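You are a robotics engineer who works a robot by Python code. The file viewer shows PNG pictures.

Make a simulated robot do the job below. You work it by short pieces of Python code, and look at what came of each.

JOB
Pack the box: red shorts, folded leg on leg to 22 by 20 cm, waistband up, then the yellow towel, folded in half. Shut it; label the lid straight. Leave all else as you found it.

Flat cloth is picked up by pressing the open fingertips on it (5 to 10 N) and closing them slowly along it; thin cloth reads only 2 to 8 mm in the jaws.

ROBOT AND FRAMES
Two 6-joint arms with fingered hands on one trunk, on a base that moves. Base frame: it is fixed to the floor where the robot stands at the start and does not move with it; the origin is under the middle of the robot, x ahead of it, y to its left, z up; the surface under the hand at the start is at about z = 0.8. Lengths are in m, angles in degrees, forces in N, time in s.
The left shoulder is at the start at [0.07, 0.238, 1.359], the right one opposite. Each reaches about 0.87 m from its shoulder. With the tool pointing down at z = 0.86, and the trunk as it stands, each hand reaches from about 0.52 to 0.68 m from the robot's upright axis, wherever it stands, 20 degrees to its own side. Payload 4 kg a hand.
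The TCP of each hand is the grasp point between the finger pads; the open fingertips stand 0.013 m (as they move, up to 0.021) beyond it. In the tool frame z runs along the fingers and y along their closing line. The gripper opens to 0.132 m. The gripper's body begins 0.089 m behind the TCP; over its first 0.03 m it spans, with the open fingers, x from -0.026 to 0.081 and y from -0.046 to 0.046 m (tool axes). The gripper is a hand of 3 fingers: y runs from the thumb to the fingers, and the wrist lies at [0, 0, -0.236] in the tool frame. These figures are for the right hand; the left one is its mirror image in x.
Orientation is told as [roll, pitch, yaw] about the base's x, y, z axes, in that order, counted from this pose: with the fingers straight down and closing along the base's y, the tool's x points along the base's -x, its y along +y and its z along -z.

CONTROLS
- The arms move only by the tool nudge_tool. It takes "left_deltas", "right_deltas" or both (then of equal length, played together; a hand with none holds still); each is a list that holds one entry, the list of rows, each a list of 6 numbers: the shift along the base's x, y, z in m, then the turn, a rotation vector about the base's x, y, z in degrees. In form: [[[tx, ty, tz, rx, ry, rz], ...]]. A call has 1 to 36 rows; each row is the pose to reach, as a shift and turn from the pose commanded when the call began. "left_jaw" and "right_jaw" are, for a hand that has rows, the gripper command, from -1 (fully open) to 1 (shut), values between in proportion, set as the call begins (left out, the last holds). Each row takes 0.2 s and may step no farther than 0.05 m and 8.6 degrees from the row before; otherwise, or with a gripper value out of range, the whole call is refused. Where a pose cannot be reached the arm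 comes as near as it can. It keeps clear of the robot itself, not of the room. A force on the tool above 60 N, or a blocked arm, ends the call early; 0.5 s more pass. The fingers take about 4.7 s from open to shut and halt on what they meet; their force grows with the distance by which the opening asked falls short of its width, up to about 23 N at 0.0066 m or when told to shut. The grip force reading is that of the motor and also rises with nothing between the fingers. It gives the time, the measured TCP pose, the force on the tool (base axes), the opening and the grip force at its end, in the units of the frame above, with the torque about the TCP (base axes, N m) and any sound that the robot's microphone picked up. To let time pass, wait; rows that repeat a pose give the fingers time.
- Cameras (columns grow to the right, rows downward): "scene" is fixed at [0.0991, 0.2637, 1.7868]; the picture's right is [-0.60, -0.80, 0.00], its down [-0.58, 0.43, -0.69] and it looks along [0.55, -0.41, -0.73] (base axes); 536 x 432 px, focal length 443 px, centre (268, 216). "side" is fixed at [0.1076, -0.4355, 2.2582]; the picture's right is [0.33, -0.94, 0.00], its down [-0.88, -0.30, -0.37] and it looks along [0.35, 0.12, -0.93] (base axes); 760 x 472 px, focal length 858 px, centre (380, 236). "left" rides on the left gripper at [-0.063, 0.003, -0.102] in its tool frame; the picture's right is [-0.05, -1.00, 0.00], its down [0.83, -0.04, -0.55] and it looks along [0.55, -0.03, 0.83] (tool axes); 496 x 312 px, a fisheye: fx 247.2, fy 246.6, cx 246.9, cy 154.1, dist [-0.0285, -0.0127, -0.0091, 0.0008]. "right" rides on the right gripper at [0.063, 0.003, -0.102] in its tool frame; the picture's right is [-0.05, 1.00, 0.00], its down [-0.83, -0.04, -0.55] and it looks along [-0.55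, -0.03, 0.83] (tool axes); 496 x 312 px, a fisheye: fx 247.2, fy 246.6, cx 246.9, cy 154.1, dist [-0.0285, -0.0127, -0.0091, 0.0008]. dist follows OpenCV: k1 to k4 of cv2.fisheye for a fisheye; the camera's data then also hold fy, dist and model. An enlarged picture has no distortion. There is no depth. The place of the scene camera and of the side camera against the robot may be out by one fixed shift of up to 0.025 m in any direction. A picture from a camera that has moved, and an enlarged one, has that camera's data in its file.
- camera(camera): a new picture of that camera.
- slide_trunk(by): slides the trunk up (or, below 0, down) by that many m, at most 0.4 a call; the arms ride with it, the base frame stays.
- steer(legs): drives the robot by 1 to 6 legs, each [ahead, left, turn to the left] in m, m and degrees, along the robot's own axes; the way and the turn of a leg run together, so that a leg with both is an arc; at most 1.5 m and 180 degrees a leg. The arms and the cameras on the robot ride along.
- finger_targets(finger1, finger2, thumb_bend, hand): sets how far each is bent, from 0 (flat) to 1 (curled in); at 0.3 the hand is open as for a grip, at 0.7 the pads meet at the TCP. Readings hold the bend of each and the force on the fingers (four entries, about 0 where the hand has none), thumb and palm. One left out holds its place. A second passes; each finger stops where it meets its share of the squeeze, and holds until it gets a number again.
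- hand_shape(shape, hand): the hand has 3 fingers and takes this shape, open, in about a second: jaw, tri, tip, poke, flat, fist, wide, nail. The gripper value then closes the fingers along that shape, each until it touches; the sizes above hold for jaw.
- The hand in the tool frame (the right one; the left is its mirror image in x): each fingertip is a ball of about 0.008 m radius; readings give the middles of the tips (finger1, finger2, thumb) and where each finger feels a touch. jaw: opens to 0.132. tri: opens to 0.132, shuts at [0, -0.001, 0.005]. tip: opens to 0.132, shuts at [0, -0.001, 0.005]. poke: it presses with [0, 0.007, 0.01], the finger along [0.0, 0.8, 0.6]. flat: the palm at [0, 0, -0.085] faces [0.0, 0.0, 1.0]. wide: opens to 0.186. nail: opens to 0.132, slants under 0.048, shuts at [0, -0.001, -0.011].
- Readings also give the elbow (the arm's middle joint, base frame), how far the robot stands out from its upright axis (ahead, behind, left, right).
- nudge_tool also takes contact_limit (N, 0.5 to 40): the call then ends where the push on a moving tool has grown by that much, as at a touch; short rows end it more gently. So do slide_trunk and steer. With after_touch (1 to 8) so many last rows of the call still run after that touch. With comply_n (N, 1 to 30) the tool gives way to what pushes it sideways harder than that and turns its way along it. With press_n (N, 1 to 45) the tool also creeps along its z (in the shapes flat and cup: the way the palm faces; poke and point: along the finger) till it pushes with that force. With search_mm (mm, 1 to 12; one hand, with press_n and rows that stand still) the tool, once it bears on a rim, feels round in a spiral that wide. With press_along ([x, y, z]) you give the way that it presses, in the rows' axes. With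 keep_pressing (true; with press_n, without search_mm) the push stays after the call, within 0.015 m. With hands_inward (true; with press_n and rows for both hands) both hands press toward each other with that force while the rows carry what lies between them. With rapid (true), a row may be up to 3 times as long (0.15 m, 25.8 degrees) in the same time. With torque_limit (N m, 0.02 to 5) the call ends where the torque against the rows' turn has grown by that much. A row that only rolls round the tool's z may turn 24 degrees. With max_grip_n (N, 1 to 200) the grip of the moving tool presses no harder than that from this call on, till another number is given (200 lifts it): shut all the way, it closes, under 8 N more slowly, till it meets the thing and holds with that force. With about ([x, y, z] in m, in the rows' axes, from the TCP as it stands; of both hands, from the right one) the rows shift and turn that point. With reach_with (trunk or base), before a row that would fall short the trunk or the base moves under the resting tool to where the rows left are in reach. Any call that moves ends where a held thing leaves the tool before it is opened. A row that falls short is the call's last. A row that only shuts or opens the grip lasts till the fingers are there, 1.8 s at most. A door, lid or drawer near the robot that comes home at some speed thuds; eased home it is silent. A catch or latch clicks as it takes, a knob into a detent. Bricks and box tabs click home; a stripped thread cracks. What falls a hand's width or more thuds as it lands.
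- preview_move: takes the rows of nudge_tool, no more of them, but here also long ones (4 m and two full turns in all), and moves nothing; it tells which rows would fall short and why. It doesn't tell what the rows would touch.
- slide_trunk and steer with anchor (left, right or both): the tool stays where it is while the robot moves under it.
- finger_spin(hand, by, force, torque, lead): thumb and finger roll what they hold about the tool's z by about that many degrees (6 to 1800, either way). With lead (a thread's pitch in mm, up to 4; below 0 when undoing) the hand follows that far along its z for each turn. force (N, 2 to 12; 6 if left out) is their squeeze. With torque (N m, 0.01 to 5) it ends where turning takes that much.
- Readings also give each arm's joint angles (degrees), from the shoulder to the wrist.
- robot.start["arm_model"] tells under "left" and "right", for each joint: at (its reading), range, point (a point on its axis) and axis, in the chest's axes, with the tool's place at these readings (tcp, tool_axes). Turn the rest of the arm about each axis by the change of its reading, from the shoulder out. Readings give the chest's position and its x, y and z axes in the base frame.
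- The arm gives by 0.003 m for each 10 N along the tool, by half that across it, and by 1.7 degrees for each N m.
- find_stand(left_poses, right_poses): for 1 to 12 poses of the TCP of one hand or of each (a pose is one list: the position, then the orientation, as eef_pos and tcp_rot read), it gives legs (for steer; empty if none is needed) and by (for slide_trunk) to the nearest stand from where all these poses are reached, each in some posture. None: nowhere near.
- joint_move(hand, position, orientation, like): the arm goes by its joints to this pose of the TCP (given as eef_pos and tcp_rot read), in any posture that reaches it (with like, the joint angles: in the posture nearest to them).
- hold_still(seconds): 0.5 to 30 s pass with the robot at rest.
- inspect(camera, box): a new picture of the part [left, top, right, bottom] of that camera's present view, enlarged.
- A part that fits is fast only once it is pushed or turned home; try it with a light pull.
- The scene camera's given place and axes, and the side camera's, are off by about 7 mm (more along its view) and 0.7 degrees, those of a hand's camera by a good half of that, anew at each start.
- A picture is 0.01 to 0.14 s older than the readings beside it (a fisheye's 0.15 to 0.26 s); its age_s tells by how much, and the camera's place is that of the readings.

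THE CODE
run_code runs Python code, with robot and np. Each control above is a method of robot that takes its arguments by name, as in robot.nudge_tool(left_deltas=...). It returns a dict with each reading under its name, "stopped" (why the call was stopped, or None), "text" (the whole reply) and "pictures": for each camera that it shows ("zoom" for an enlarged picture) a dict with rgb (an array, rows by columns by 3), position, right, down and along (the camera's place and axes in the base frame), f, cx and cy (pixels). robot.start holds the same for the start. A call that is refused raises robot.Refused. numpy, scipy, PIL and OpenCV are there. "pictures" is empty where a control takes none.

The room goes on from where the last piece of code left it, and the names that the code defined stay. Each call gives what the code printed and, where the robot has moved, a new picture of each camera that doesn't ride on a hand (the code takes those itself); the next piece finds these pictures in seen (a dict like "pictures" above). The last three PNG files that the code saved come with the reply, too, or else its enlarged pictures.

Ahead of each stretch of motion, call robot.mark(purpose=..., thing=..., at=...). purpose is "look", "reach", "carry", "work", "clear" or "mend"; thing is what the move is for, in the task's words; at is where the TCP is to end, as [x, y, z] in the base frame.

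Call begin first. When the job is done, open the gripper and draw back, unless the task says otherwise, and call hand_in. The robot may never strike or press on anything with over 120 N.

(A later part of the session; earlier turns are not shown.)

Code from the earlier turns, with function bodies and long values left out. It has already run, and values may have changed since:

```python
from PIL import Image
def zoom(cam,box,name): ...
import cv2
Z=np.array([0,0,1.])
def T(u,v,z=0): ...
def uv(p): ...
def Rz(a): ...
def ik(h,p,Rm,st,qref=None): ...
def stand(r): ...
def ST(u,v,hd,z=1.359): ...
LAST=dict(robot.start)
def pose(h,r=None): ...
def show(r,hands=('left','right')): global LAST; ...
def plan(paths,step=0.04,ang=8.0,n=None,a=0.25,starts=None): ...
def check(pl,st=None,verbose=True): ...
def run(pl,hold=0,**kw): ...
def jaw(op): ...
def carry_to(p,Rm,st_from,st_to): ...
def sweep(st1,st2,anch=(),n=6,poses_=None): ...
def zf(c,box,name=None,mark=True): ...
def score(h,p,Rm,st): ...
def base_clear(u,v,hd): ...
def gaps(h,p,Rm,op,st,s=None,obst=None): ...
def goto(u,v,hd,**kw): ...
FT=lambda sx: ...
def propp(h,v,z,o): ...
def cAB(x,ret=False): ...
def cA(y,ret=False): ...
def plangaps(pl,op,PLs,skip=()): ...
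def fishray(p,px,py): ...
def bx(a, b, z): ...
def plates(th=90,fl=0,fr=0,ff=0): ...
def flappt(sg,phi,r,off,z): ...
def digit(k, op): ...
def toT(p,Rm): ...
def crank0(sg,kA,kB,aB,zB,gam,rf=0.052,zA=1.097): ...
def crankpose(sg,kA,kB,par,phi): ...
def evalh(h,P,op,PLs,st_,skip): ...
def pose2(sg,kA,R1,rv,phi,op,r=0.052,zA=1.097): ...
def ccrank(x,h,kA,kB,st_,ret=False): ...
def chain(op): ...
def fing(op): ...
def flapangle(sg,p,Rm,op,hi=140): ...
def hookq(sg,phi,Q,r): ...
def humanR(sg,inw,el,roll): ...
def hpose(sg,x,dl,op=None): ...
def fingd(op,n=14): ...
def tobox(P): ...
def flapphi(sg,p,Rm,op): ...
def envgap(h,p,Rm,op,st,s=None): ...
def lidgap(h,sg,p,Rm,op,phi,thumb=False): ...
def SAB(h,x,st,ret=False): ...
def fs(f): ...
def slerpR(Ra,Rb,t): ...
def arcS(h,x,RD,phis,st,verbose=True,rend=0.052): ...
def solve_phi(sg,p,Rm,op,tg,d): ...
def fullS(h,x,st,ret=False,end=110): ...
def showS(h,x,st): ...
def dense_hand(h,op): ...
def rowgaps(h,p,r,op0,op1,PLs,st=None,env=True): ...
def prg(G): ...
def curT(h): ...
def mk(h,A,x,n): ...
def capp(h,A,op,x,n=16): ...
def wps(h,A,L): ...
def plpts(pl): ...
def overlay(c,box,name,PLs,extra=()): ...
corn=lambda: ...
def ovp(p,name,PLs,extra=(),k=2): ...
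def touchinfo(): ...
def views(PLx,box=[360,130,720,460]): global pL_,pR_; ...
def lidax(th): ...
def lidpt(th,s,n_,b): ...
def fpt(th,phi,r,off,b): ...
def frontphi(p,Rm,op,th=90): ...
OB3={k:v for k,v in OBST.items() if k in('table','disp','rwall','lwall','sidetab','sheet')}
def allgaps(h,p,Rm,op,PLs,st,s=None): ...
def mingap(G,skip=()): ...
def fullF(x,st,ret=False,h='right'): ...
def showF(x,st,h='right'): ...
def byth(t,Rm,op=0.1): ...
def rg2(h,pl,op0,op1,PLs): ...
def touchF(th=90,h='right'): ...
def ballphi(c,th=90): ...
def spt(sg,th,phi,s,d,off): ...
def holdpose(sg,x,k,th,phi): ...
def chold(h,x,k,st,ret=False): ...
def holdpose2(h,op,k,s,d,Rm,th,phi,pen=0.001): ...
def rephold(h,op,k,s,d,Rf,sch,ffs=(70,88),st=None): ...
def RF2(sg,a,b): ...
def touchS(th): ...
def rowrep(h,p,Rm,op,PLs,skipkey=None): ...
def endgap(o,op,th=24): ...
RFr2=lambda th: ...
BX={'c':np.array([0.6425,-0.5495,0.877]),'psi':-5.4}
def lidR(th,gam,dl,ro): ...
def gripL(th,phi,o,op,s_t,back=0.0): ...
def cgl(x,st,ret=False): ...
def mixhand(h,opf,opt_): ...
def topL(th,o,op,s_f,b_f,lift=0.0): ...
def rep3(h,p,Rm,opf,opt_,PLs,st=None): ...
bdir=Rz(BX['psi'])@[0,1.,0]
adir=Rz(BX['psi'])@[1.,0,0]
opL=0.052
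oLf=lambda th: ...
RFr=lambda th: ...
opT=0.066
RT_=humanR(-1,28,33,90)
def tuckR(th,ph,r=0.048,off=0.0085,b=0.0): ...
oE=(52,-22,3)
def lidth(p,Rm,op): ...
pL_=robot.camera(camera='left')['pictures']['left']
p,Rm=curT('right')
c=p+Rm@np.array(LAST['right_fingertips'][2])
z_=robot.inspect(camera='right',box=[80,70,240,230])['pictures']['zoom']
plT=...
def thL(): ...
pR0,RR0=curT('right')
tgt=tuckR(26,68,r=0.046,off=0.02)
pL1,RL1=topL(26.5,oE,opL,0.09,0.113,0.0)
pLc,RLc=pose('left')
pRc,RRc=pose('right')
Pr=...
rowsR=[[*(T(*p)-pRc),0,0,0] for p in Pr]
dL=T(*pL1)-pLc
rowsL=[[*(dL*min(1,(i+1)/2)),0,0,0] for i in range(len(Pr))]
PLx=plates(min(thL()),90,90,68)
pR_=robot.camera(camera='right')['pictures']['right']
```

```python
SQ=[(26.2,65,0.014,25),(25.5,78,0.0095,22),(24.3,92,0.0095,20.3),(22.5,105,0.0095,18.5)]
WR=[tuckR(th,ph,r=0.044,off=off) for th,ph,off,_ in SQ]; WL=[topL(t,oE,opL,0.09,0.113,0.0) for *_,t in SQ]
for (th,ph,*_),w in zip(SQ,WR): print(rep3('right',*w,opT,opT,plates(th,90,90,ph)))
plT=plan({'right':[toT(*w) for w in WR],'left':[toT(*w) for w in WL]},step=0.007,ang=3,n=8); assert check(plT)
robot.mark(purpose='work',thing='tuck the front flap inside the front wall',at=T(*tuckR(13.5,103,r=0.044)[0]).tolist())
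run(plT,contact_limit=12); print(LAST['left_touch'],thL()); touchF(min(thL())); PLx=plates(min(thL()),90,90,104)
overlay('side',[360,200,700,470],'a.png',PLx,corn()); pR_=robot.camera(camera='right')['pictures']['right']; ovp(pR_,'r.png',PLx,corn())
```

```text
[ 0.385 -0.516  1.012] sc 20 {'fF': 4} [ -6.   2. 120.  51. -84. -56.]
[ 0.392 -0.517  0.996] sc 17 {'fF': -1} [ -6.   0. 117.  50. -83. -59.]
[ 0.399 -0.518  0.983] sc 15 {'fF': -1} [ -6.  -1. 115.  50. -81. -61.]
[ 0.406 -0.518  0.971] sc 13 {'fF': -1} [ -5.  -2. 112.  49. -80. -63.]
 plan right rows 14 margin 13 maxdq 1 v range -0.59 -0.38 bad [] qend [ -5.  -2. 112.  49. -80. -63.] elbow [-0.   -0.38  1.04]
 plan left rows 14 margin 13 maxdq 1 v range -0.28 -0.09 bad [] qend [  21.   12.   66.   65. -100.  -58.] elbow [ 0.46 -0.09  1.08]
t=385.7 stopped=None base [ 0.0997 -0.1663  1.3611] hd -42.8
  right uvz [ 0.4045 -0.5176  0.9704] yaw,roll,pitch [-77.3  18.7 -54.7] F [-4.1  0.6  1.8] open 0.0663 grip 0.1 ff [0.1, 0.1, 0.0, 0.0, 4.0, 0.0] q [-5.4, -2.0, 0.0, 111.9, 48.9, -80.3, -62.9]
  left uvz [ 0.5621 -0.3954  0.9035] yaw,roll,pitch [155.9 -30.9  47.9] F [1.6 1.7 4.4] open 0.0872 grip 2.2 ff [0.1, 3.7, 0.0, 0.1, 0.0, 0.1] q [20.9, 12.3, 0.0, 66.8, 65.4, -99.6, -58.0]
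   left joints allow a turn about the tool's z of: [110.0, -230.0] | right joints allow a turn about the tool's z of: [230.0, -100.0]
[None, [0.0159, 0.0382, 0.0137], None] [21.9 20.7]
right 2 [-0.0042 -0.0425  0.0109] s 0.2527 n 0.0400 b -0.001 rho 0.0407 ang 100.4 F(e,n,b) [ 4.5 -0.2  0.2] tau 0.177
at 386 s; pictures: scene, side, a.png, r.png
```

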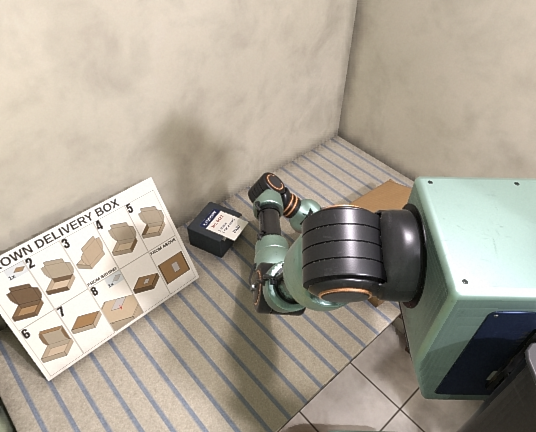

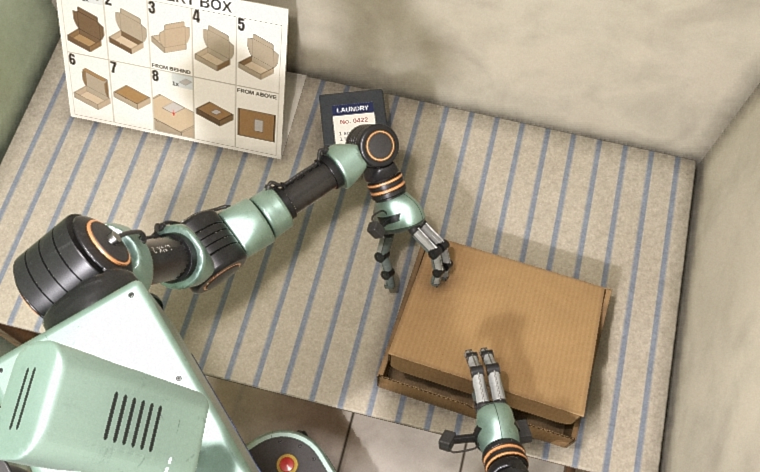

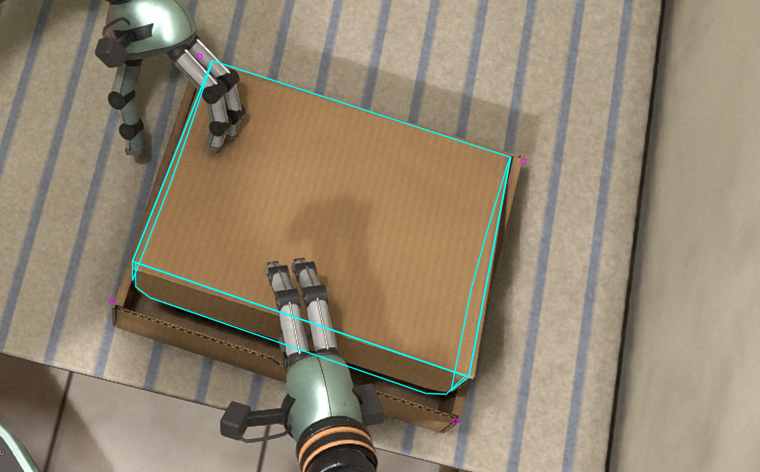

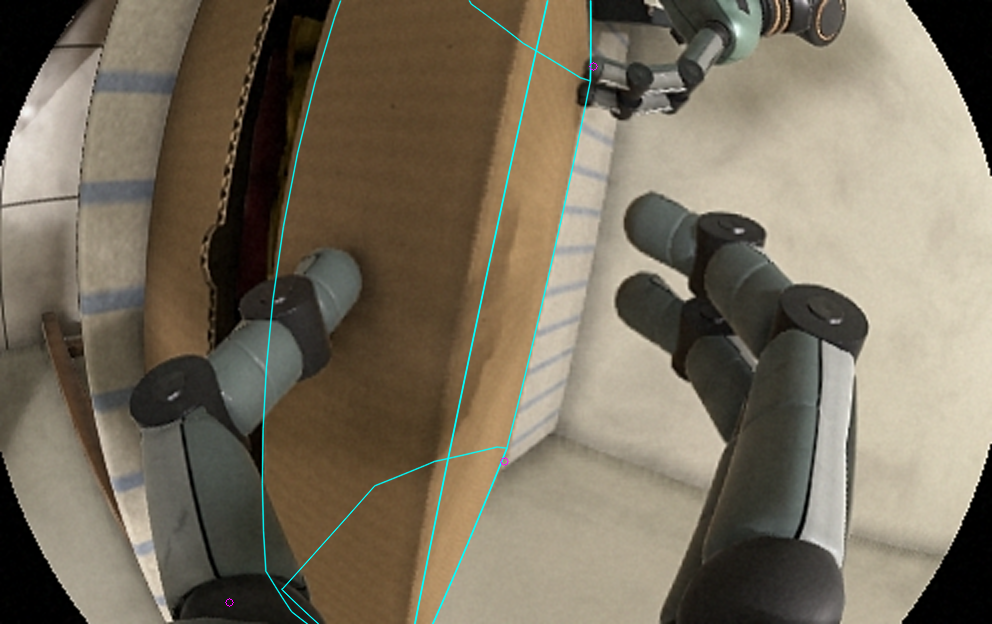

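```python
pR0,RR0=curT('right'); c=pR0+RR0@digit(2,opT); e,n,vv=lidax(20.7); D=c-BX['c']; s_,n_,b_=D@e,D@n,D@vv; print(s_,n_,b_)
WR=[(lidpt(th,s_-0.0015,n_,b_)-RT_@digit(2,opT),RT_) for th in(18,15.5,12.5)]; WL=[topL(t-2.4,oE,opL,0.09,0.113,0.0) for t in(18,15.5,12.5)]
print(rep3('right',*WR[-1],opT,opT,plates(12.5,90,90,104)))
plT=plan({'right':[toT(*w) for w in WR],'left':[toT(*w) for w in WL]},step=0.007,ang=3,n=6); assert check(plT)
run(plT,contact_limit=8); print(LAST['left_touch'],thL()); touchF(min(thL())); PLx=plates(min(thL()),90,90,104)
overlay('side',[360,200,700,470],'a.png',PLx,corn()); pR_=robot.camera(camera='right')['pictures']['right']; Image.fromarray(cv2.resize(pR_['rgb'],None,fx=2,fy=2)).save('r.png')
```

```text
0.2603642567114986 0.037554089786032516 0.00045413453085826384
[ 0.4   -0.517  0.933] sc 15 {'fF': -2, 'front': 10} [ -7.  -1. 106.  51. -76. -68.]
 plan right rows 8 margin 13 maxdq 1 v range -0.59 -0.38 bad [] qend [ -7.  -1. 106.  51. -76. -68.] elbow [-0.01 -0.38  1.04]
 plan left rows 8 margin 16 maxdq 1 v range -0.27 -0.08 bad [] qend [ 17.  11.  73.  60. -96. -60.] elbow [ 0.44 -0.08  1.07]
t=388.1 stopped=None base [ 0.0993 -0.1665  1.3611] hd -42.8
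  right uvz [ 0.3997 -0.5175  0.9328] yaw,roll,pitch [-77.2  18.8 -54.7] F [-4.2 -0.   0.6] open 0.0667 grip 0.0 ff [0.0, 0.1, 0.0, 0.1, 4.1, 0.0] q [-6.9, -1.1, 0.0, 106.5, 50.8, -75.7, -68.2]
  left uvz [ 0.5592 -0.3955  0.8895] yaw,roll,pitch [155.9 -31.7  40.2] F [1.2 2.5 5.6] open 0.0872 grip 1.8 ff [0.0, 4.4, 0.0, 0.1, 0.1, 0.0] q [16.6, 11.5, 0.0, 73.9, 60.3, -95.4, -59.7]
   left joints allow a turn about the tool's z of: [110.0, -230.0] | right joints allow a turn about the tool's z of: [240.0, -100.0]
[None, [0.0161, 0.0382, 0.0144], None] [13.7 12.6]
right 2 [-0.0023 -0.0383  0.0088] s 0.2536 n 0.0373 b 0.001 rho 0.0378 ang 99.7 F(e,n,b) [ 4.2  0.3 -0.4] tau 0.160
at 388 s; pictures: scene, side, a.png, r.png
```

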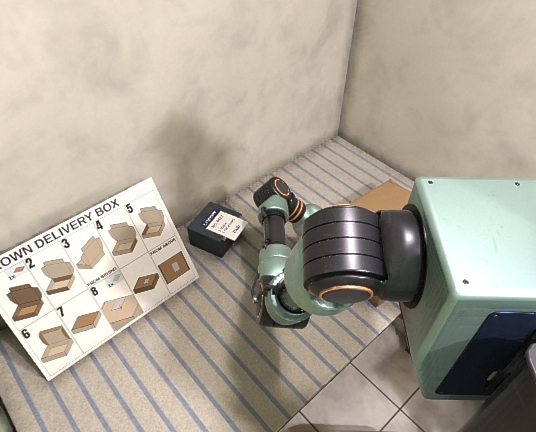

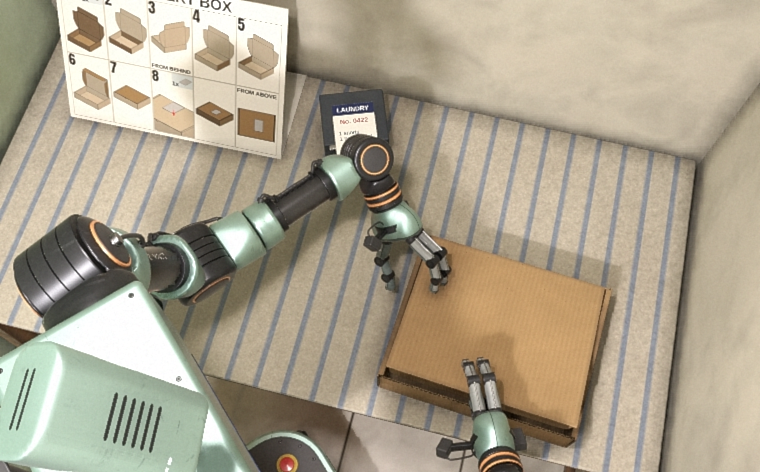

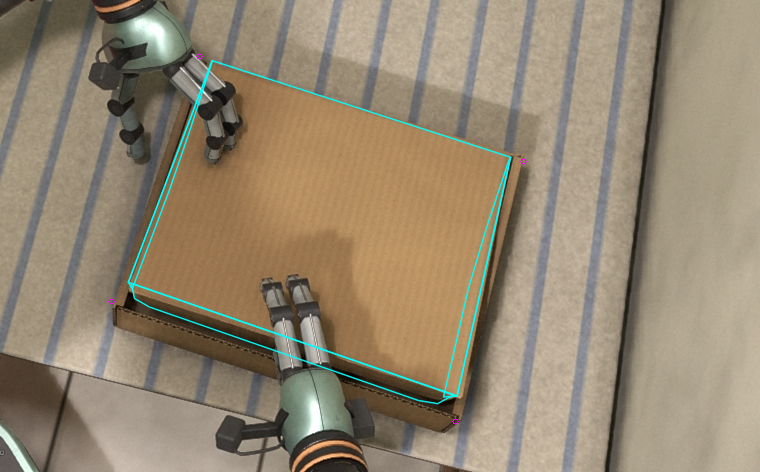

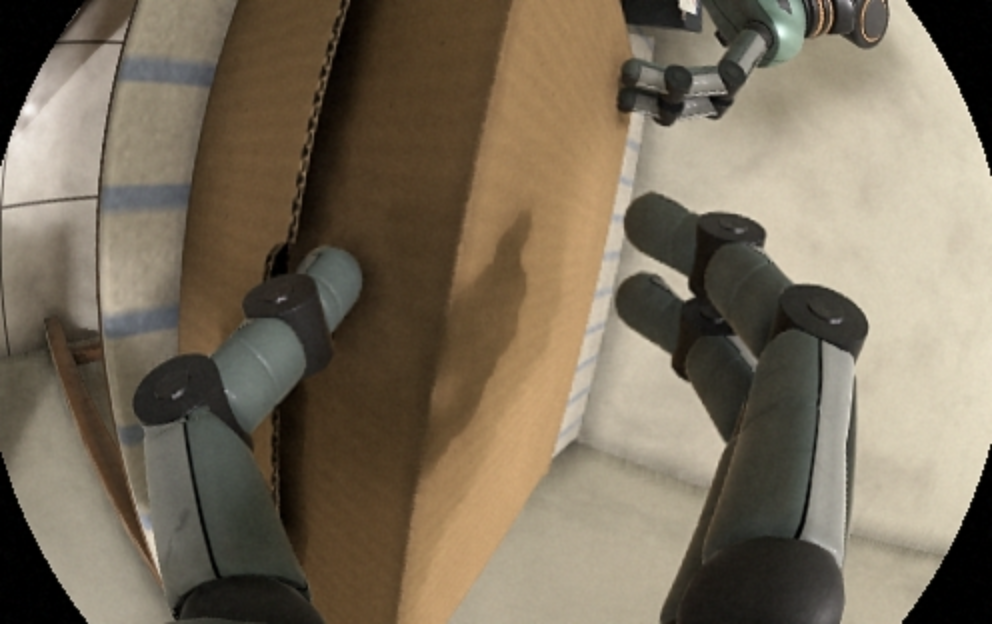

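```python
def topR(th,el,s_f,lift=0.0,b_f=0.028):
    Rm=humanR(-1,24,el,90); e,n,vv=lidax(th); k=max((0,1),key=lambda k:(Rm@digit(k,opT))@n); return lidpt(th,s_f,-0.009-lift,b_f)-Rm@digit(k,opT),Rm
pR0,RR0=curT('right'); e,n,vv=lidax(12.6); print([np.round([(pR0+RR0@digit(k,opT)-BX['c'])@a_ for a_ in(e,n,vv)],4) for k in(0,1)])
WR=[topR(12.5,41,0.236,0.012),topR(11.5,49,0.238,0.0),topR(5,52,0.238),topR(-1.2,52,0.238)]
for th,w in zip((12.5,11.5,5,0),WR): print(rep3('right',*w,opT,opT,plates(th,90,90,90+th*0.6)))
plT=plan({'right':[toT(*w) for w in WR]},step=0.01,ang=4,n=8); assert check(plT)
robot.mark(purpose='work',thing='press the lid shut',at=T(*WR[-1][0]).tolist())
run(plT,contact_limit=10,hold=1); print(LAST['right_touch'],LAST['right_fingertips'],LAST['left_finger forces'])
p,Rm=curT('right'); print([tobox(p+Rm@np.array(t)).round(4) for t in LAST['right_fingertips']])
overlay('side',[360,200,700,470],'a.png',{'lid':plates(0,90,90,90)['lid']},corn()); pR_=robot.camera(camera='right')['pictures']['right']; Image.fromarray(cv2.resize(pR_['rgb'],None,fx=2,fy=2)).save('r.png'); pL_=robot.camera(camera='left')['pictures']['left']; Image.fromarray(cv2.resize(pL_['rgb'],None,fx=2,fy=2)).save('l.png')
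```

```text
[array([ 0.2404, -0.0358,  0.0321]), array([ 0.2294, -0.0382,  0.0109])]
[ 0.395 -0.522  0.921] sc 7 {'lid': 12, 'fF': 3, 'front': 2} [ -7.  -5. 109.  38. -79. -63.]
[ 0.386 -0.522  0.91 ] sc -0 {'lid': -1, 'fF': 14, 'front': 10} [ -6.  -8. 110.  28. -85. -62.]
[ 0.38  -0.522  0.885] sc -1 {'lid': 0, 'fF': 14} [ -6.  -9. 107.  25. -83. -63.]
[ 0.371 -0.499  0.86 ] sc -5 {'lid': -5, 'fF': 3, 'front': 5} [-11. -11. 106.  23. -79. -66.]
 plan right rows 16 margin -5 maxdq 4 v range -0.59 -0.32 bad [7, 8, 9, 10, 11, 12, 13, 14, 15] qend [-11. -11. 106.  23. -79. -66.] elbow [ 0.01 -0.32  1.05]
Traceback (most recent call last):
  File "code251", line 6, in <module>
    plT=plan({'right':[toT(*w) for w in WR]},step=0.01,ang=4,n=8); assert check(plT)
                                                                          ~~~~~^^^^^
AssertionError
at 388 s; pictures: none, as the robot has not moved
```

```python
def topR(th,el,s_f,lift=0.0,b_f=0.012,inw=33):
    Rm=humanR(-1,inw,el,90); e,n,vv=lidax(th); mid=Rm@(digit(0,opT)+digit(1,opT))/2; dn=max((Rm@digit(k,opT)-mid)@n for k in(0,1)); return lidpt(th,s_f,-0.009-lift-dn,b_f)-mid,Rm
WR=[topR(12.5,39,0.24,0.021,0.02,30),topR(12,46,0.24,0.0,0.012),topR(5,48,0.24),topR(-1.2,49,0.24)]
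for th,w in zip((12.5,12,5,0),WR): print(rep3('right',*w,opT,opT,plates(th,90,90,90+th*0.6)))
plT=plan({'right':[toT(*w) for w in WR]},step=0.01,ang=4,n=8); ok=check(plT)
if ok:
    robot.mark(purpose='work',thing='press the lid shut',at=T(*WR[-1][0]).tolist())
    run(plT,contact_limit=10,hold=1); print(LAST['right_touch'],LAST['right_fingertips'],LAST['left_finger forces'])
    p,Rm=curT('right'); print([tobox(p+Rm@np.array(t)).round(4) for t in LAST['right_fingertips']])
    overlay('side',[360,200,700,470],'a.png',{'lid':plates(0,90,90,90)['lid']},corn()); pR_=robot.camera(camera='right')['pictures']['right']; Image.fromarray(cv2.resize(pR_['rgb'],None,fx=2,fy=2)).save('r.png'); pL_=robot.camera(camera='left')['pictures']['left']; Image.fromarray(cv2.resize(pL_['rgb'],None,fx=2,fy=2)).save('l.png')
```

```text
[ 0.391 -0.521  0.931] sc 14 {'fF': 6, 'front': 11} [ -5.  -1. 108.  45. -82. -66.]
[ 0.383 -0.531  0.912] sc 13 {'lid': 0, 'fF': 7, 'front': 9} [ -2.  -2. 105.  39. -87. -67.]
[ 0.376 -0.531  0.884] sc 13 {'lid': -1, 'fF': 7} [ -3.  -2. 102.  37. -84. -70.]
[ 0.374 -0.531  0.858] sc 13 {'lid': -5, 'fF': 4, 'front': 7} [ -3.  -2.  98.  37. -81. -72.]
 plan right rows 16 margin 13 maxdq 2 v range -0.61 -0.38 bad [] qend [ -3.  -2.  98.  37. -81. -72.] elbow [ 0.   -0.39  1.04]
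t=392.8 stopped=None base [ 0.1004 -0.1666  1.3612] hd -42.8
  right uvz [ 0.3763 -0.5304  0.8596] yaw,roll,pitch [-68.4  18.1 -38.4] F [-0.  -0.1  5.2] open 0.0659 grip 0.1 ff [2.8, 1.8, 0.0, 0.0, 0.0, 0.0] q [-3.3, -1.9, 0.0, 98.1, 37.9, -81.0, -72.7]
   right joints allow a turn about the tool's z of: [240.0, -100.0]
[[0.0113, 0.036, 0.0096], [-0.0121, 0.0369, 0.0098], None] [[0.0114, 0.041, 0.0051], [-0.0119, 0.0426, 0.0044], [-0.0008, -0.0421, 0.0039]] [0.1, 0.0, 0.0, 0.0, 0.1, 0.0]
[array([[-0.2447,  0.0221,  0.8832]]), array([[-0.2313,  0.0031,  0.8848]]), array([[-0.2904, -0.0225,  0.8286]])]
at 393 s; pictures: scene, side, a.png, r.png, l.png
```

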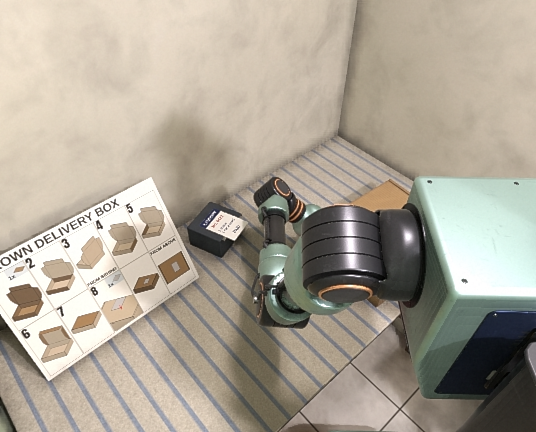

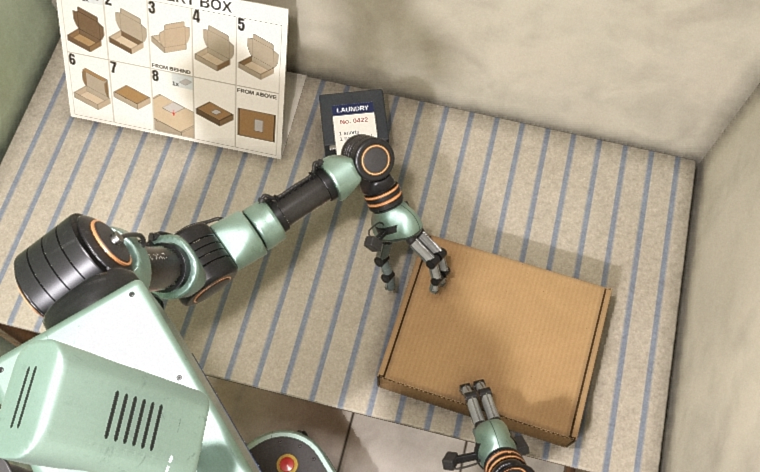

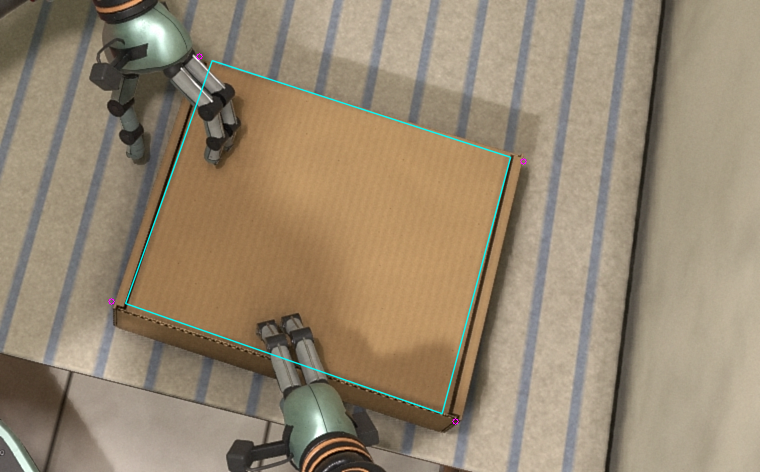

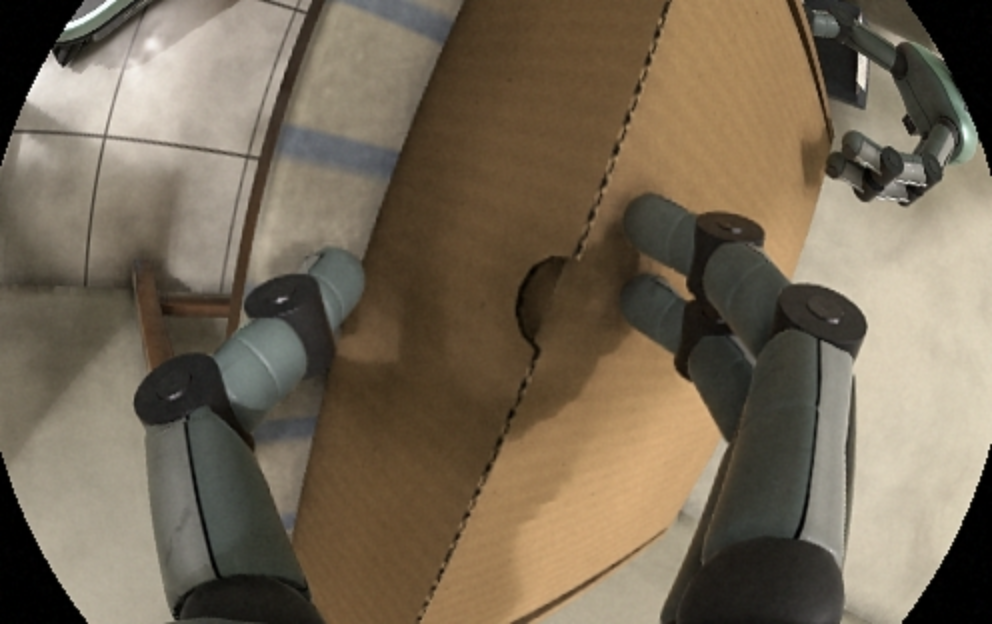

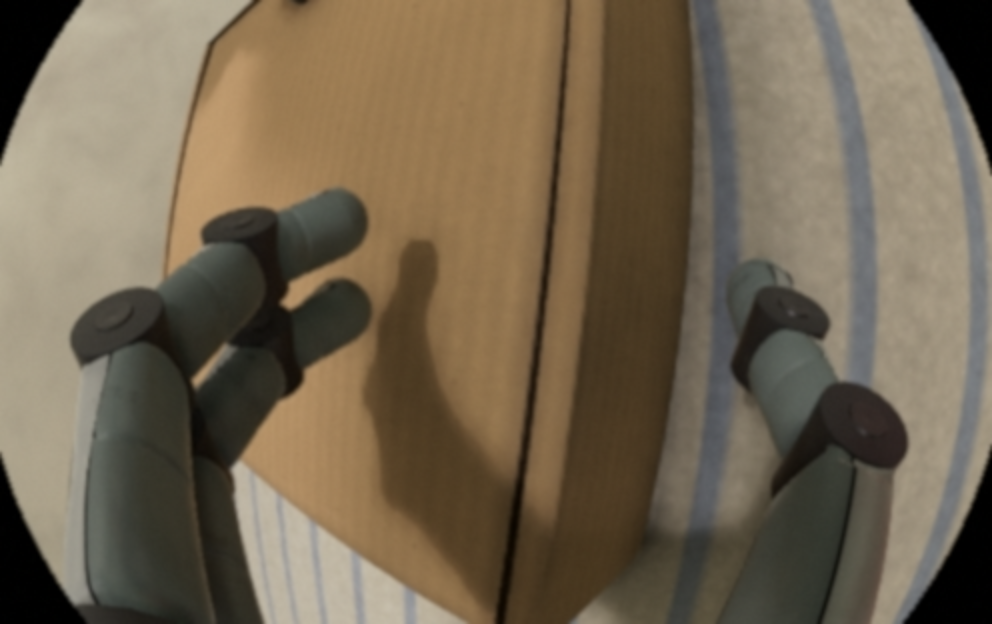

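```python
def toolR(hd,el,roll=90): return humanR(-1,hd-BX['psi'],el,roll)
LBN=np.array([0.770,-0.234,0.874]); LH=20.4; ldir=Rz(LH)@[1.,0,0]
PP=[(LBN+ldir*0.008,toolR(LH,15)),(LBN-ldir*0.07+Z*0.03,toolR(LH,15)),(LBN+Z*0.08,toolR(LH,20)),(bx(-0.15,0,0.95),toolR(-5.4,42)),(bx(-0.18,0,0.897),toolR(-5.4,45)),(bx(-0.21,0,0.90),toolR(-5.4,45)),(bx(-0.08,0,0.885),toolR(-5.4,55)),(bx(-0.18,0,0.885),toolR(-5.4,55))]
L=[]
for u_ in(0.06,0.08,0.10):
    for v_ in(-0.167,-0.14,-0.11):
        for hd in(-10,-5,0,5):
            st=ST(u_,v_,hd,1.361); L.append((min(score('right',*toT(*q),st) for q in PP),base_clear(u_,v_,hd),u_,v_,hd))
L.sort(key=lambda t:-t[0])
for l in L[:14]: print(np.round(l,3))
zoom('scene',[170,185,260,275],'b.png'); zoom('side',[300,75,410,185],'a.png')
```

```text
[ 7.774  0.13   0.06  -0.11   0.   ]
[ 3.03   0.057  0.06  -0.167  5.   ]
[ 1.603  0.057  0.08  -0.167  5.   ]
[ 0.151  0.1    0.06  -0.14   0.   ]
[-1.092  0.133  0.06  -0.11  -5.   ]
[-1.638  0.1    0.08  -0.14   0.   ]
[-2.88  0.1   0.1  -0.14  0.  ]
[-3.628  0.135  0.08  -0.11  -5.   ]
[-4.893  0.137  0.1   -0.11  -5.   ]
[-6.428  0.073  0.06  -0.167  0.   ]
[-8.219  0.103  0.06  -0.14  -5.   ]
[-8.815  0.073  0.08  -0.167  0.   ]
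[-10.53    0.073   0.1    -0.167   0.   ]
[-11.273   0.105   0.08   -0.14   -5.   ]
b.png (432, 536, 3) {'position': array([0.0991, 0.2637, 1.7868]), 'right': array([-0.5965, -0.8026,  0.    ]), 'down': array([-0.5828,  0.4332, -0.6875]), 'along': array([ 0.5518, -0.4101, -0.7262]), 'f': 2124.7, 'cx': 522.4, 'cy': 148.8, 'age_s': 0.076}
a.png (472, 760, 3) {'position': array([ 0.1076, -0.4355,  2.2582]), 'right': array([ 0.3288, -0.9444,  0.    ]), 'down': array([-0.8755, -0.3049, -0.3749]), 'along': array([ 0.354 ,  0.1233, -0.9271]), 'f': 3679.8, 'cx': 487.3, 'cy': 690.8, 'age_s': 0.105}
at 393 s; pictures: b.png, a.png
```

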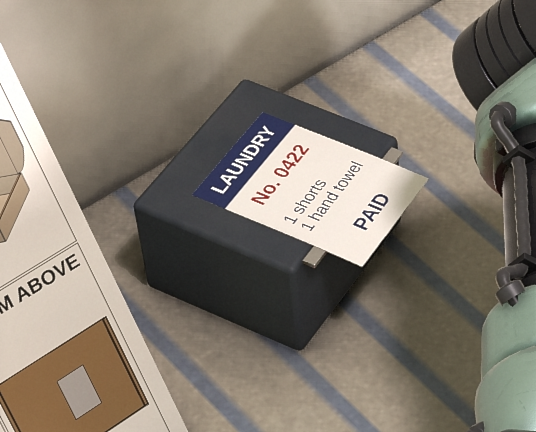

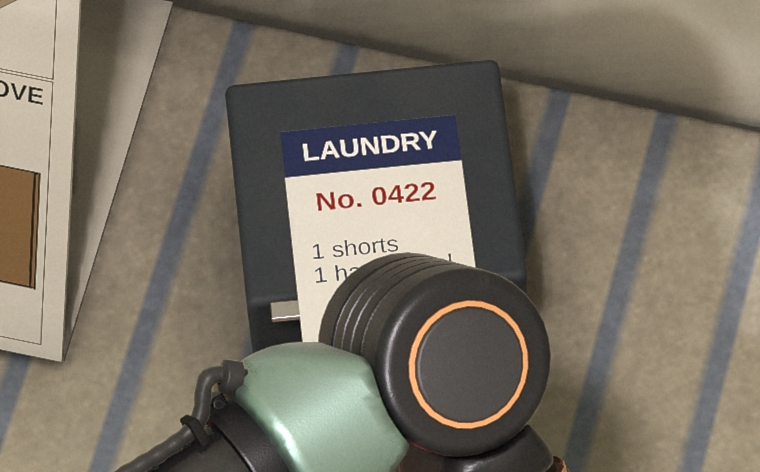

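```python
L=[]
for z_ in(1.30,1.361,1.42):
  for u_ in(0.02,0.04,0.06,0.08,0.10):
    for v_ in(-0.167,-0.13,-0.09,-0.05):
        for hd in(-10,-5,0,5,10):
            st=ST(u_,v_,hd,z_); L.append((min(score('right',*toT(*q),st) for q in PP),base_clear(u_,v_,hd),u_,v_,hd,z_))
L.sort(key=lambda t:-t[0])
for l in L[:10]+[l for l in L if l[5]==1.361][:6]:
    st=ST(*l[2:]); print(np.round(l,3),[round(score('right',*toT(*q),st)) for q in PP])
st=ST(0.06,-0.11,0,1.361)
for q in PP: print(ik('right',*toT(*q),st)['q'].round(0))
```

```text
[12.858  0.184  0.06  -0.05  -5.     1.361] [13, 18, 14, 20, 19, 16, 47, 34]
[12.419  0.15   0.04  -0.09   0.     1.361] [12, 13, 15, 24, 23, 18, 46, 32]
[12.29   0.184  0.08  -0.05  -5.     1.361] [16, 18, 12, 18, 16, 14, 45, 29]
[11.711  0.15   0.1   -0.09   0.     1.42 ] [12, 12, 13, 18, 14, 13, 35, 24]
[ 9.399  0.134  0.08  -0.09   5.     1.42 ] [12, 9, 12, 11, 14, 11, 31, 21]
[ 8.439  0.19   0.1   -0.05   0.     1.42 ] [12, 14, 16, 15, 8, 10, 31, 18]
[ 8.324  0.094  0.02  -0.13   5.     1.361] [9, 8, 16, 23, 26, 17, 45, 29]
[ 7.633  0.094  0.08  -0.13   5.     1.42 ] [10, 8, 10, 18, 19, 14, 36, 25]
[ 7.451  0.094  0.1   -0.13   5.     1.42 ] [12, 7, 11, 12, 16, 10, 34, 20]
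[ 6.81   0.057  0.02  -0.167  5.     1.361] [8, 7, 8, 20, 24, 20, 42, 26]
[12.858  0.184  0.06  -0.05  -5.     1.361] [13, 18, 14, 20, 19, 16, 47, 34]
[12.419  0.15   0.04  -0.09   0.     1.361] [12, 13, 15, 24, 23, 18, 46, 32]
[12.29   0.184  0.08  -0.05  -5.     1.361] [16, 18, 12, 18, 16, 14, 45, 29]
[ 8.324  0.094  0.02  -0.13   5.     1.361] [9, 8, 16, 23, 26, 17, 45, 29]
[ 6.81   0.057  0.02  -0.167  5.     1.361] [8, 7, 8, 20, 24, 20, 42, 26]
[ 5.275  0.057  0.04  -0.167  5.     1.361] [5, 7, 5, 17, 22, 18, 38, 23]
[ 23.  -4.  45. -75.  18.  66.]
[  5.  -1.  77.  69. -21. -75.]
[ 16.  -5.  74.  37. -28. -45.]
[-44.  75. 122.  -6. -36.  83.]
[-42.  57. 118.   2. -33.  60.]
[-51.  65. 121. -13. -33.  80.]
[-10.  39. 101.  29. -55.  15.]
[-35.  56. 116.  22. -43.  42.]
at 393 s; pictures: none, as the robot has not moved
```

```python
SL=(0.07,-0.06,-4.0); stL=ST(*SL,1.361); stN=stand(LAST)
print([round(score('right',*toT(*q),stL)) for q in PP],base_clear(*SL))
PREP=toT(LBN-ldir*0.085+Z*0.10,toolR(LH,20)); cp=carry_to(*PREP,stL,stN); print(uv(cp[0]).round(3))
pR0,RR0=curT('right'); pL0,RL0=curT('left')
WR=[toT(pR0+Z*0.03-adir*0.004,RR0),(T(*(pR0+Z*0.115+adir*0.02-bdir*0.035)),slerpR(pose('right')[1],cp[1],0.4)),cp]
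WL=[toT(pL0+Z*0.06+bdir*0.02,RL0),toT(np.array([0.535,-0.32,1.04]),RL0)]
plU=plan({'right':WR,'left':WL},step=0.035,ang=7,n=12); ok=check(plU)
rg2('right',plU,opT,0.036,{'lid':plates(0,90,90,90)['lid']}); rg2('left',plU,0.12,0.13,{'lid':plates(0,90,90,90)['lid']})
sweep(stN,stL,poses_={'right':cp,'left':WL[-1]})
for t in np.linspace(0,1,6):
    st=tuple(np.array(stN)*(1-t)+np.array(stL)*t)
    for h,q in(('right',cp),('left',WL[-1])):
        p,Rm=carry_to(*q,stN,st); g=gaps(h,p,Rm,0.13 if h=='left' else 0.036,st,None,{**OB3,'box':((0.36,-0.72,0.8),(0.66,-0.36,0.88))}); print(h[0],{k:round(v,3) for k,v in g.items() if v<0.09},end=' ')
    print()
```

```text
[15, 17, 12, 19, 18, 16, 46, 31] 0.18313798465495104
[0.591 0.234 0.974]
 plan right rows 60 margin -116 maxdq 12 v range -0.70 -0.10 bad [27, 28, 29, 30, 31, 32, 33, 34, 35, 36, 37, 38, 39, 40, 41, 42, 43, 44, 45, 46, 47, 48, 49, 50, 51, 52, 53, 54, 55, 56, 57, 58, 59] qend [  -7.  -62.   34.    8.  -42. -107.] elbow [ 0.19 -0.19  1.21]
 plan left rows 60 margin 12 maxdq 1 v range -0.27 0.03 bad [] qend [   8.   29.  108.   82. -101.  -33.] elbow [0.47 0.03 1.09]
lid:-4 lid:-4 lid:-2 lid:1 lid:5 front:11 front:11 front:10 front:16 front:28 front:43 lid:56 front:62 lid:62 lid:61 lid:61 lid:61 lid:60 lid:60 lid:60 lid:60 lid:59 lid:59 lid:59 lid:58 lid:58 lid:58 lid:58 lid:57 lid:57 lid:56 lid:56 lid:55 lid:55 lid:54 lid:54 lw:54 lw:60 lw:74 lw:94 lw:119 table:129 table:128 table:128 table:127 table:127 table:126 table:126 table:125 table:125 table:125 table:124 table:124 table:124 table:124 table:123 table:123 table:123 table:123 table:123
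lw:25 lw:27 lw:27 lw:27 lw:27 lw:28 lw:28 lw:29 lw:29 lw:30 lw:31 lw:31 lw:32 lw:33 lw:35 lw:36 lw:37 lw:38 lw:40 lw:42 lw:44 lw:46 lw:48 lw:51 lw:53 lw:56 lw:59 lw:62 lw:65 lw:68 lw:72 lw:75 lw:78 lw:82 lw:85 lw:88 lw:92 lw:95 lw:99 lw:103 lw:106 lw:110 lw:113 lw:117 lw:121 lw:124 lw:127 lw:130 lw:133 lw:136 lw:138 lw:140 lw:142 lw:144 lw:145 lw:146 lw:147 lw:147 lw:148 lw:148
0.0 gap 0.05 | l tcp [ 0.54 -0.32  1.04] mg 14 el [0.47 0.03 1.09] | r tcp [0.59 0.23 0.97] NONE
0.2 gap 0.08 | l tcp [ 0.55 -0.24  1.04] mg 14 el [0.43 0.1  1.09] | r tcp [0.53 0.32 0.97] NONE
0.4 gap 0.11 | l tcp [ 0.55 -0.16  1.04] mg 14 el [0.39 0.16 1.09] | r tcp [0.45 0.39 0.97] NONE
0.6 gap 0.14 | l tcp [ 0.54 -0.07  1.04] mg 14 el [0.34 0.22 1.09] | r tcp [0.37 0.46 0.97] NONE
0.8 gap 0.16 | l tcp [0.53 0.01 1.04] mg 14 el [0.29 0.28 1.09] | r tcp [0.29 0.51 0.97] NONE
1.0 gap 0.18 | l tcp [0.5  0.09 1.04] mg 14 el [0.24 0.32 1.09] | r tcp [0.2  0.56 0.97] NONE
r {} l {} 
r {} l {} 
r {'sheet': 0.064} l {} 
r {'sheet': 0.043} l {} 
r {'disp': 0.082, 'sheet': 0.077} l {} 
r {'box': 0.08} l {}
at 393 s; pictures: none, as the robot has not moved
```

```python
cp=carry_to(*PREP,stN,stL); print(uv(cp[0]).round(3))
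WR=[toT(pR0+Z*0.03-adir*0.004,RR0),(T(*(pR0+Z*0.108+adir*0.015-bdir*0.012)),slerpR(pose('right')[1],cp[1],0.3)),cp]
WL=[toT(pL0+Z*0.06+bdir*0.02,RL0),toT(np.array([0.53,-0.34,1.03]),RL0)]
plU=plan({'right':WR,'left':WL},step=0.035,ang=7,n=12); ok=check(plU)
rg2('right',plU,opT,0.036,{'lid':plates(0,90,90,90)['lid']}); rg2('left',plU,0.12,0.13,{'lid':plates(0,90,90,90)['lid']})
sweep(stN,stL,poses_={'right':cp,'left':WL[-1]})
for t in np.linspace(0,1,6):
    st=tuple(np.array(stN)*(1-t)+np.array(stL)*t)
    for h,q in(('right',cp),('left',WL[-1])):
        p,Rm=carry_to(*q,st,stN); g=gaps(h,p,Rm,0.13 if h=='left' else 0.036,st,None,{**OB3,'box':((0.36,-0.72,0.8),(0.66,-0.36,0.88))}); print(h[0],{k:round(v,3) for k,v in g.items() if v<0.09},end=' ')
    print()
```

```text
[ 0.456 -0.714  0.974]
 plan right rows 14 margin 11 maxdq 7 v range -0.64 -0.36 bad [] qend [  3.   2.  95.  43. -37. -43.] elbow [ 0.01 -0.43  1.04]
 plan left rows 14 margin 11 maxdq 3 v range -0.27 0.00 bad [] qend [  10.   24.  106.   77. -103.  -34.] elbow [0.46 0.   1.08]
lid:-1 lid:9 front:15 front:22 front:49 lid:58 front:58 lid:56 lid:55 lid:53 lid:49 lid:47 rw:46 rw:46
lw:25 lw:29 lw:32 lw:37 lw:42 lw:51 lw:61 lw:73 lw:85 lw:98 lw:110 lw:120 lw:125 lw:127
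0.0 gap 0.05 | l tcp [ 0.53 -0.34  1.03] mg 12 el [0.46 0.   1.08] | r tcp [ 0.46 -0.71  0.97] mg 22 el [ 0.01 -0.43  1.04]
0.2 gap 0.08 | l tcp [ 0.54 -0.26  1.03] mg 12 el [0.43 0.07 1.08] | r tcp [ 0.52 -0.64  0.97] mg 22 el [ 0.04 -0.42  1.04]
0.4 gap 0.11 | l tcp [ 0.55 -0.18  1.03] mg 12 el [0.39 0.13 1.08] | r tcp [ 0.58 -0.56  0.97] mg 22 el [ 0.07 -0.4   1.04]
0.6 gap 0.14 | l tcp [ 0.55 -0.09  1.03] mg 12 el [0.34 0.19 1.08] | r tcp [ 0.63 -0.46  0.97] mg 22 el [ 0.11 -0.38  1.04]
0.8 gap 0.16 | l tcp [ 0.53 -0.01  1.03] mg 12 el [0.3  0.25 1.08] | r tcp [ 0.66 -0.37  0.97] mg 22 el [ 0.14 -0.35  1.04]
1.0 gap 0.18 | l tcp [0.51 0.07 1.03] mg 12 el [0.24 0.3  1.08] | r tcp [ 0.69 -0.26  0.97] mg 22 el [ 0.17 -0.32  1.04]
r {'sidetab': 0.068, 'box': 0.044} l {} 
r {'sidetab': 0.076, 'box': 0.044} l {} 
r {'box': 0.044} l {} 
r {'box': 0.043} l {} 
r {'box': 0.043} l {} 
r {'box': 0.08} l {'lwall': 0.084}
at 393 s; pictures: none, as the robot has not moved
```

```python
robot.mark(purpose='clear',thing='the shut box',at=cp[0].tolist())
run(plU,right_jaw=jaw(0.036),left_jaw=-1)
overlay('side',[360,200,700,470],'a.png',{'lid':plates(0,90,90,90)['lid']},corn()); pR_=robot.camera(camera='right')['pictures']['right']; Image.fromarray(cv2.resize(pR_['rgb'],None,fx=2,fy=2)).save('r.png'); pL_=robot.camera(camera='left')['pictures']['left']; Image.fromarray(cv2.resize(pL_['rgb'],None,fx=2,fy=2)).save('l.png')
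```

```text
t=396.0 stopped=None base [ 0.1006 -0.1671  1.3611] hd -42.8
  right uvz [ 0.4557 -0.7146  0.9728] yaw,roll,pitch [-96.8 -17.  -68.4] F [-0.2  0.1  0.4] open 0.0357 grip 0.2 ff [0.0, 0.0, 0.1, 0.0, 0.1, 0.0] q [2.9, 2.5, 0.0, 95.1, 42.4, -37.2, -42.6]
  left uvz [ 0.5304 -0.34    1.0295] yaw,roll,pitch [156.2 -31.3  40.1] F [-0.5  1.3  1. ] open 0.13 grip 0.0 ff [0.0, 0.0, 0.0, 0.0, 0.0, 0.1] q [9.4, 24.4, 0.0, 106.8, 77.4, -103.0, -34.2]
   left joints allow a turn about the tool's z of: [130.0, -200.0] | right joints allow a turn about the tool's z of: [210.0, -130.0]
at 396 s; pictures: scene, side, a.png, r.png, l.png
```

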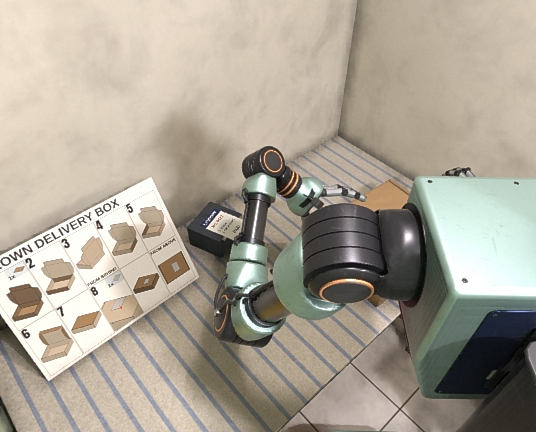

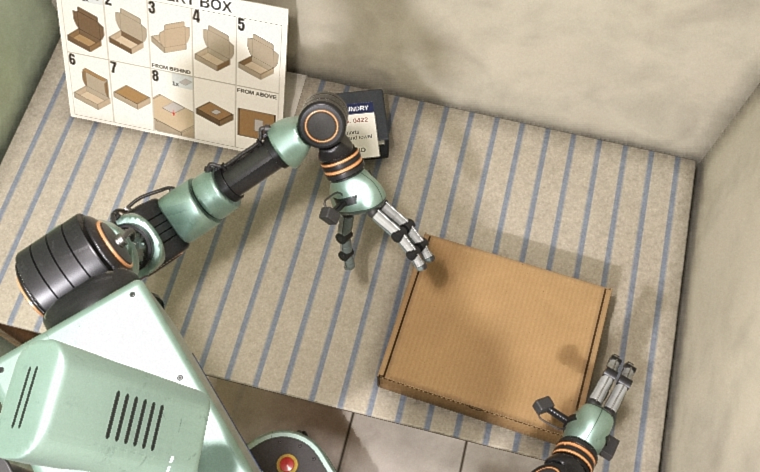

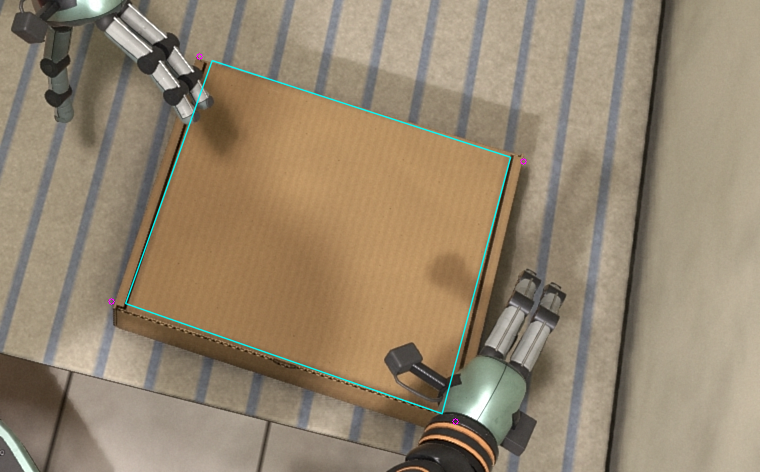

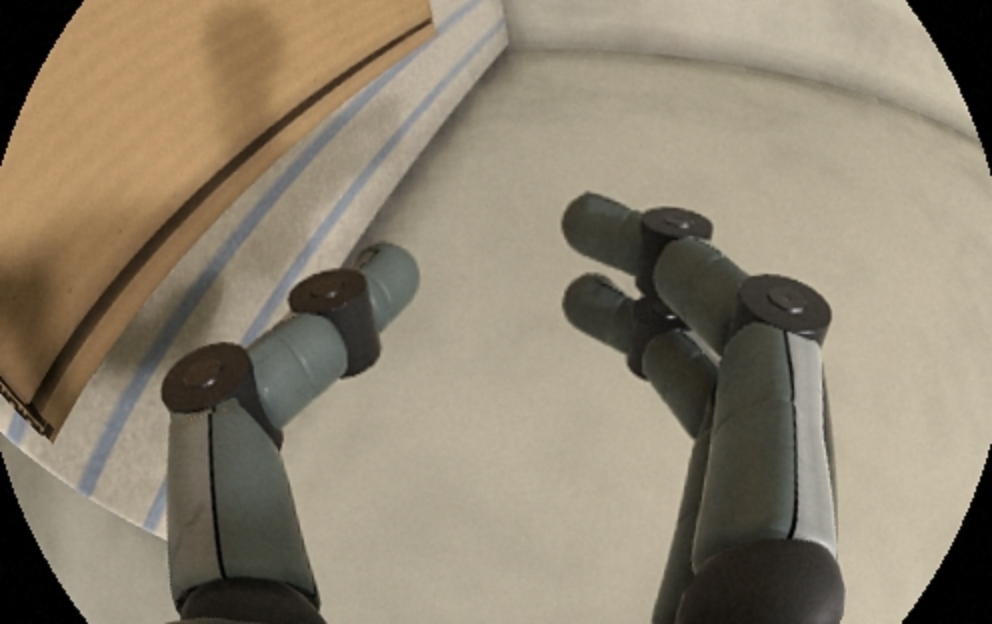

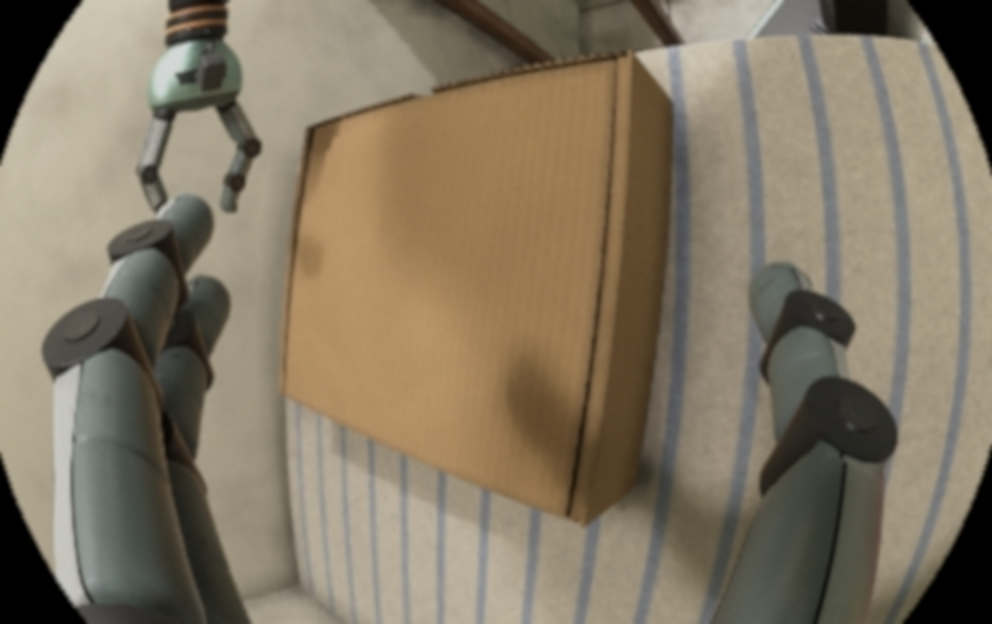

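```python
robot.mark(purpose='reach',thing='label on the dispenser',at=T(*(LBN+ldir*0.008)).tolist())
goto(*SL)
zs_=zf('side',[290,75,420,205],'a.png'); zc_=zf('scene',[170,185,290,305],'b.png'); pR_=robot.camera(camera='right')['pictures']['right']; Image.fromarray(cv2.resize(pR_['rgb'],None,fx=2,fy=2)).save('r.png')
```

```text
t=398.6 stopped=None base [ 0.0723 -0.0573  1.3611] hd -5.5
  left uvz [0.5186 0.066  1.0296] yaw,roll,pitch [-159.5  -48.4   10.6] F [-1.2  0.8  1.1] open 0.13 grip 0.0 ff [0.0, 0.0, 0.0, 0.0, 0.0, 0.1] q [9.4, 24.5, 0.0, 106.8, 77.5, -103.0, -34.3]
  right uvz [ 0.6867 -0.2764  0.9731] yaw,roll,pitch [-83.1  17.9 -68.3] F [-0.1 -0.3  0.3] open 0.0357 grip 0.1 ff [0.0, 0.0, 0.0, 0.0, 0.0, 0.1] q [2.8, 2.4, 0.0, 95.2, 42.2, -37.2, -42.5]
at 399 s; pictures: scene, side, a.png, b.png, r.png
```

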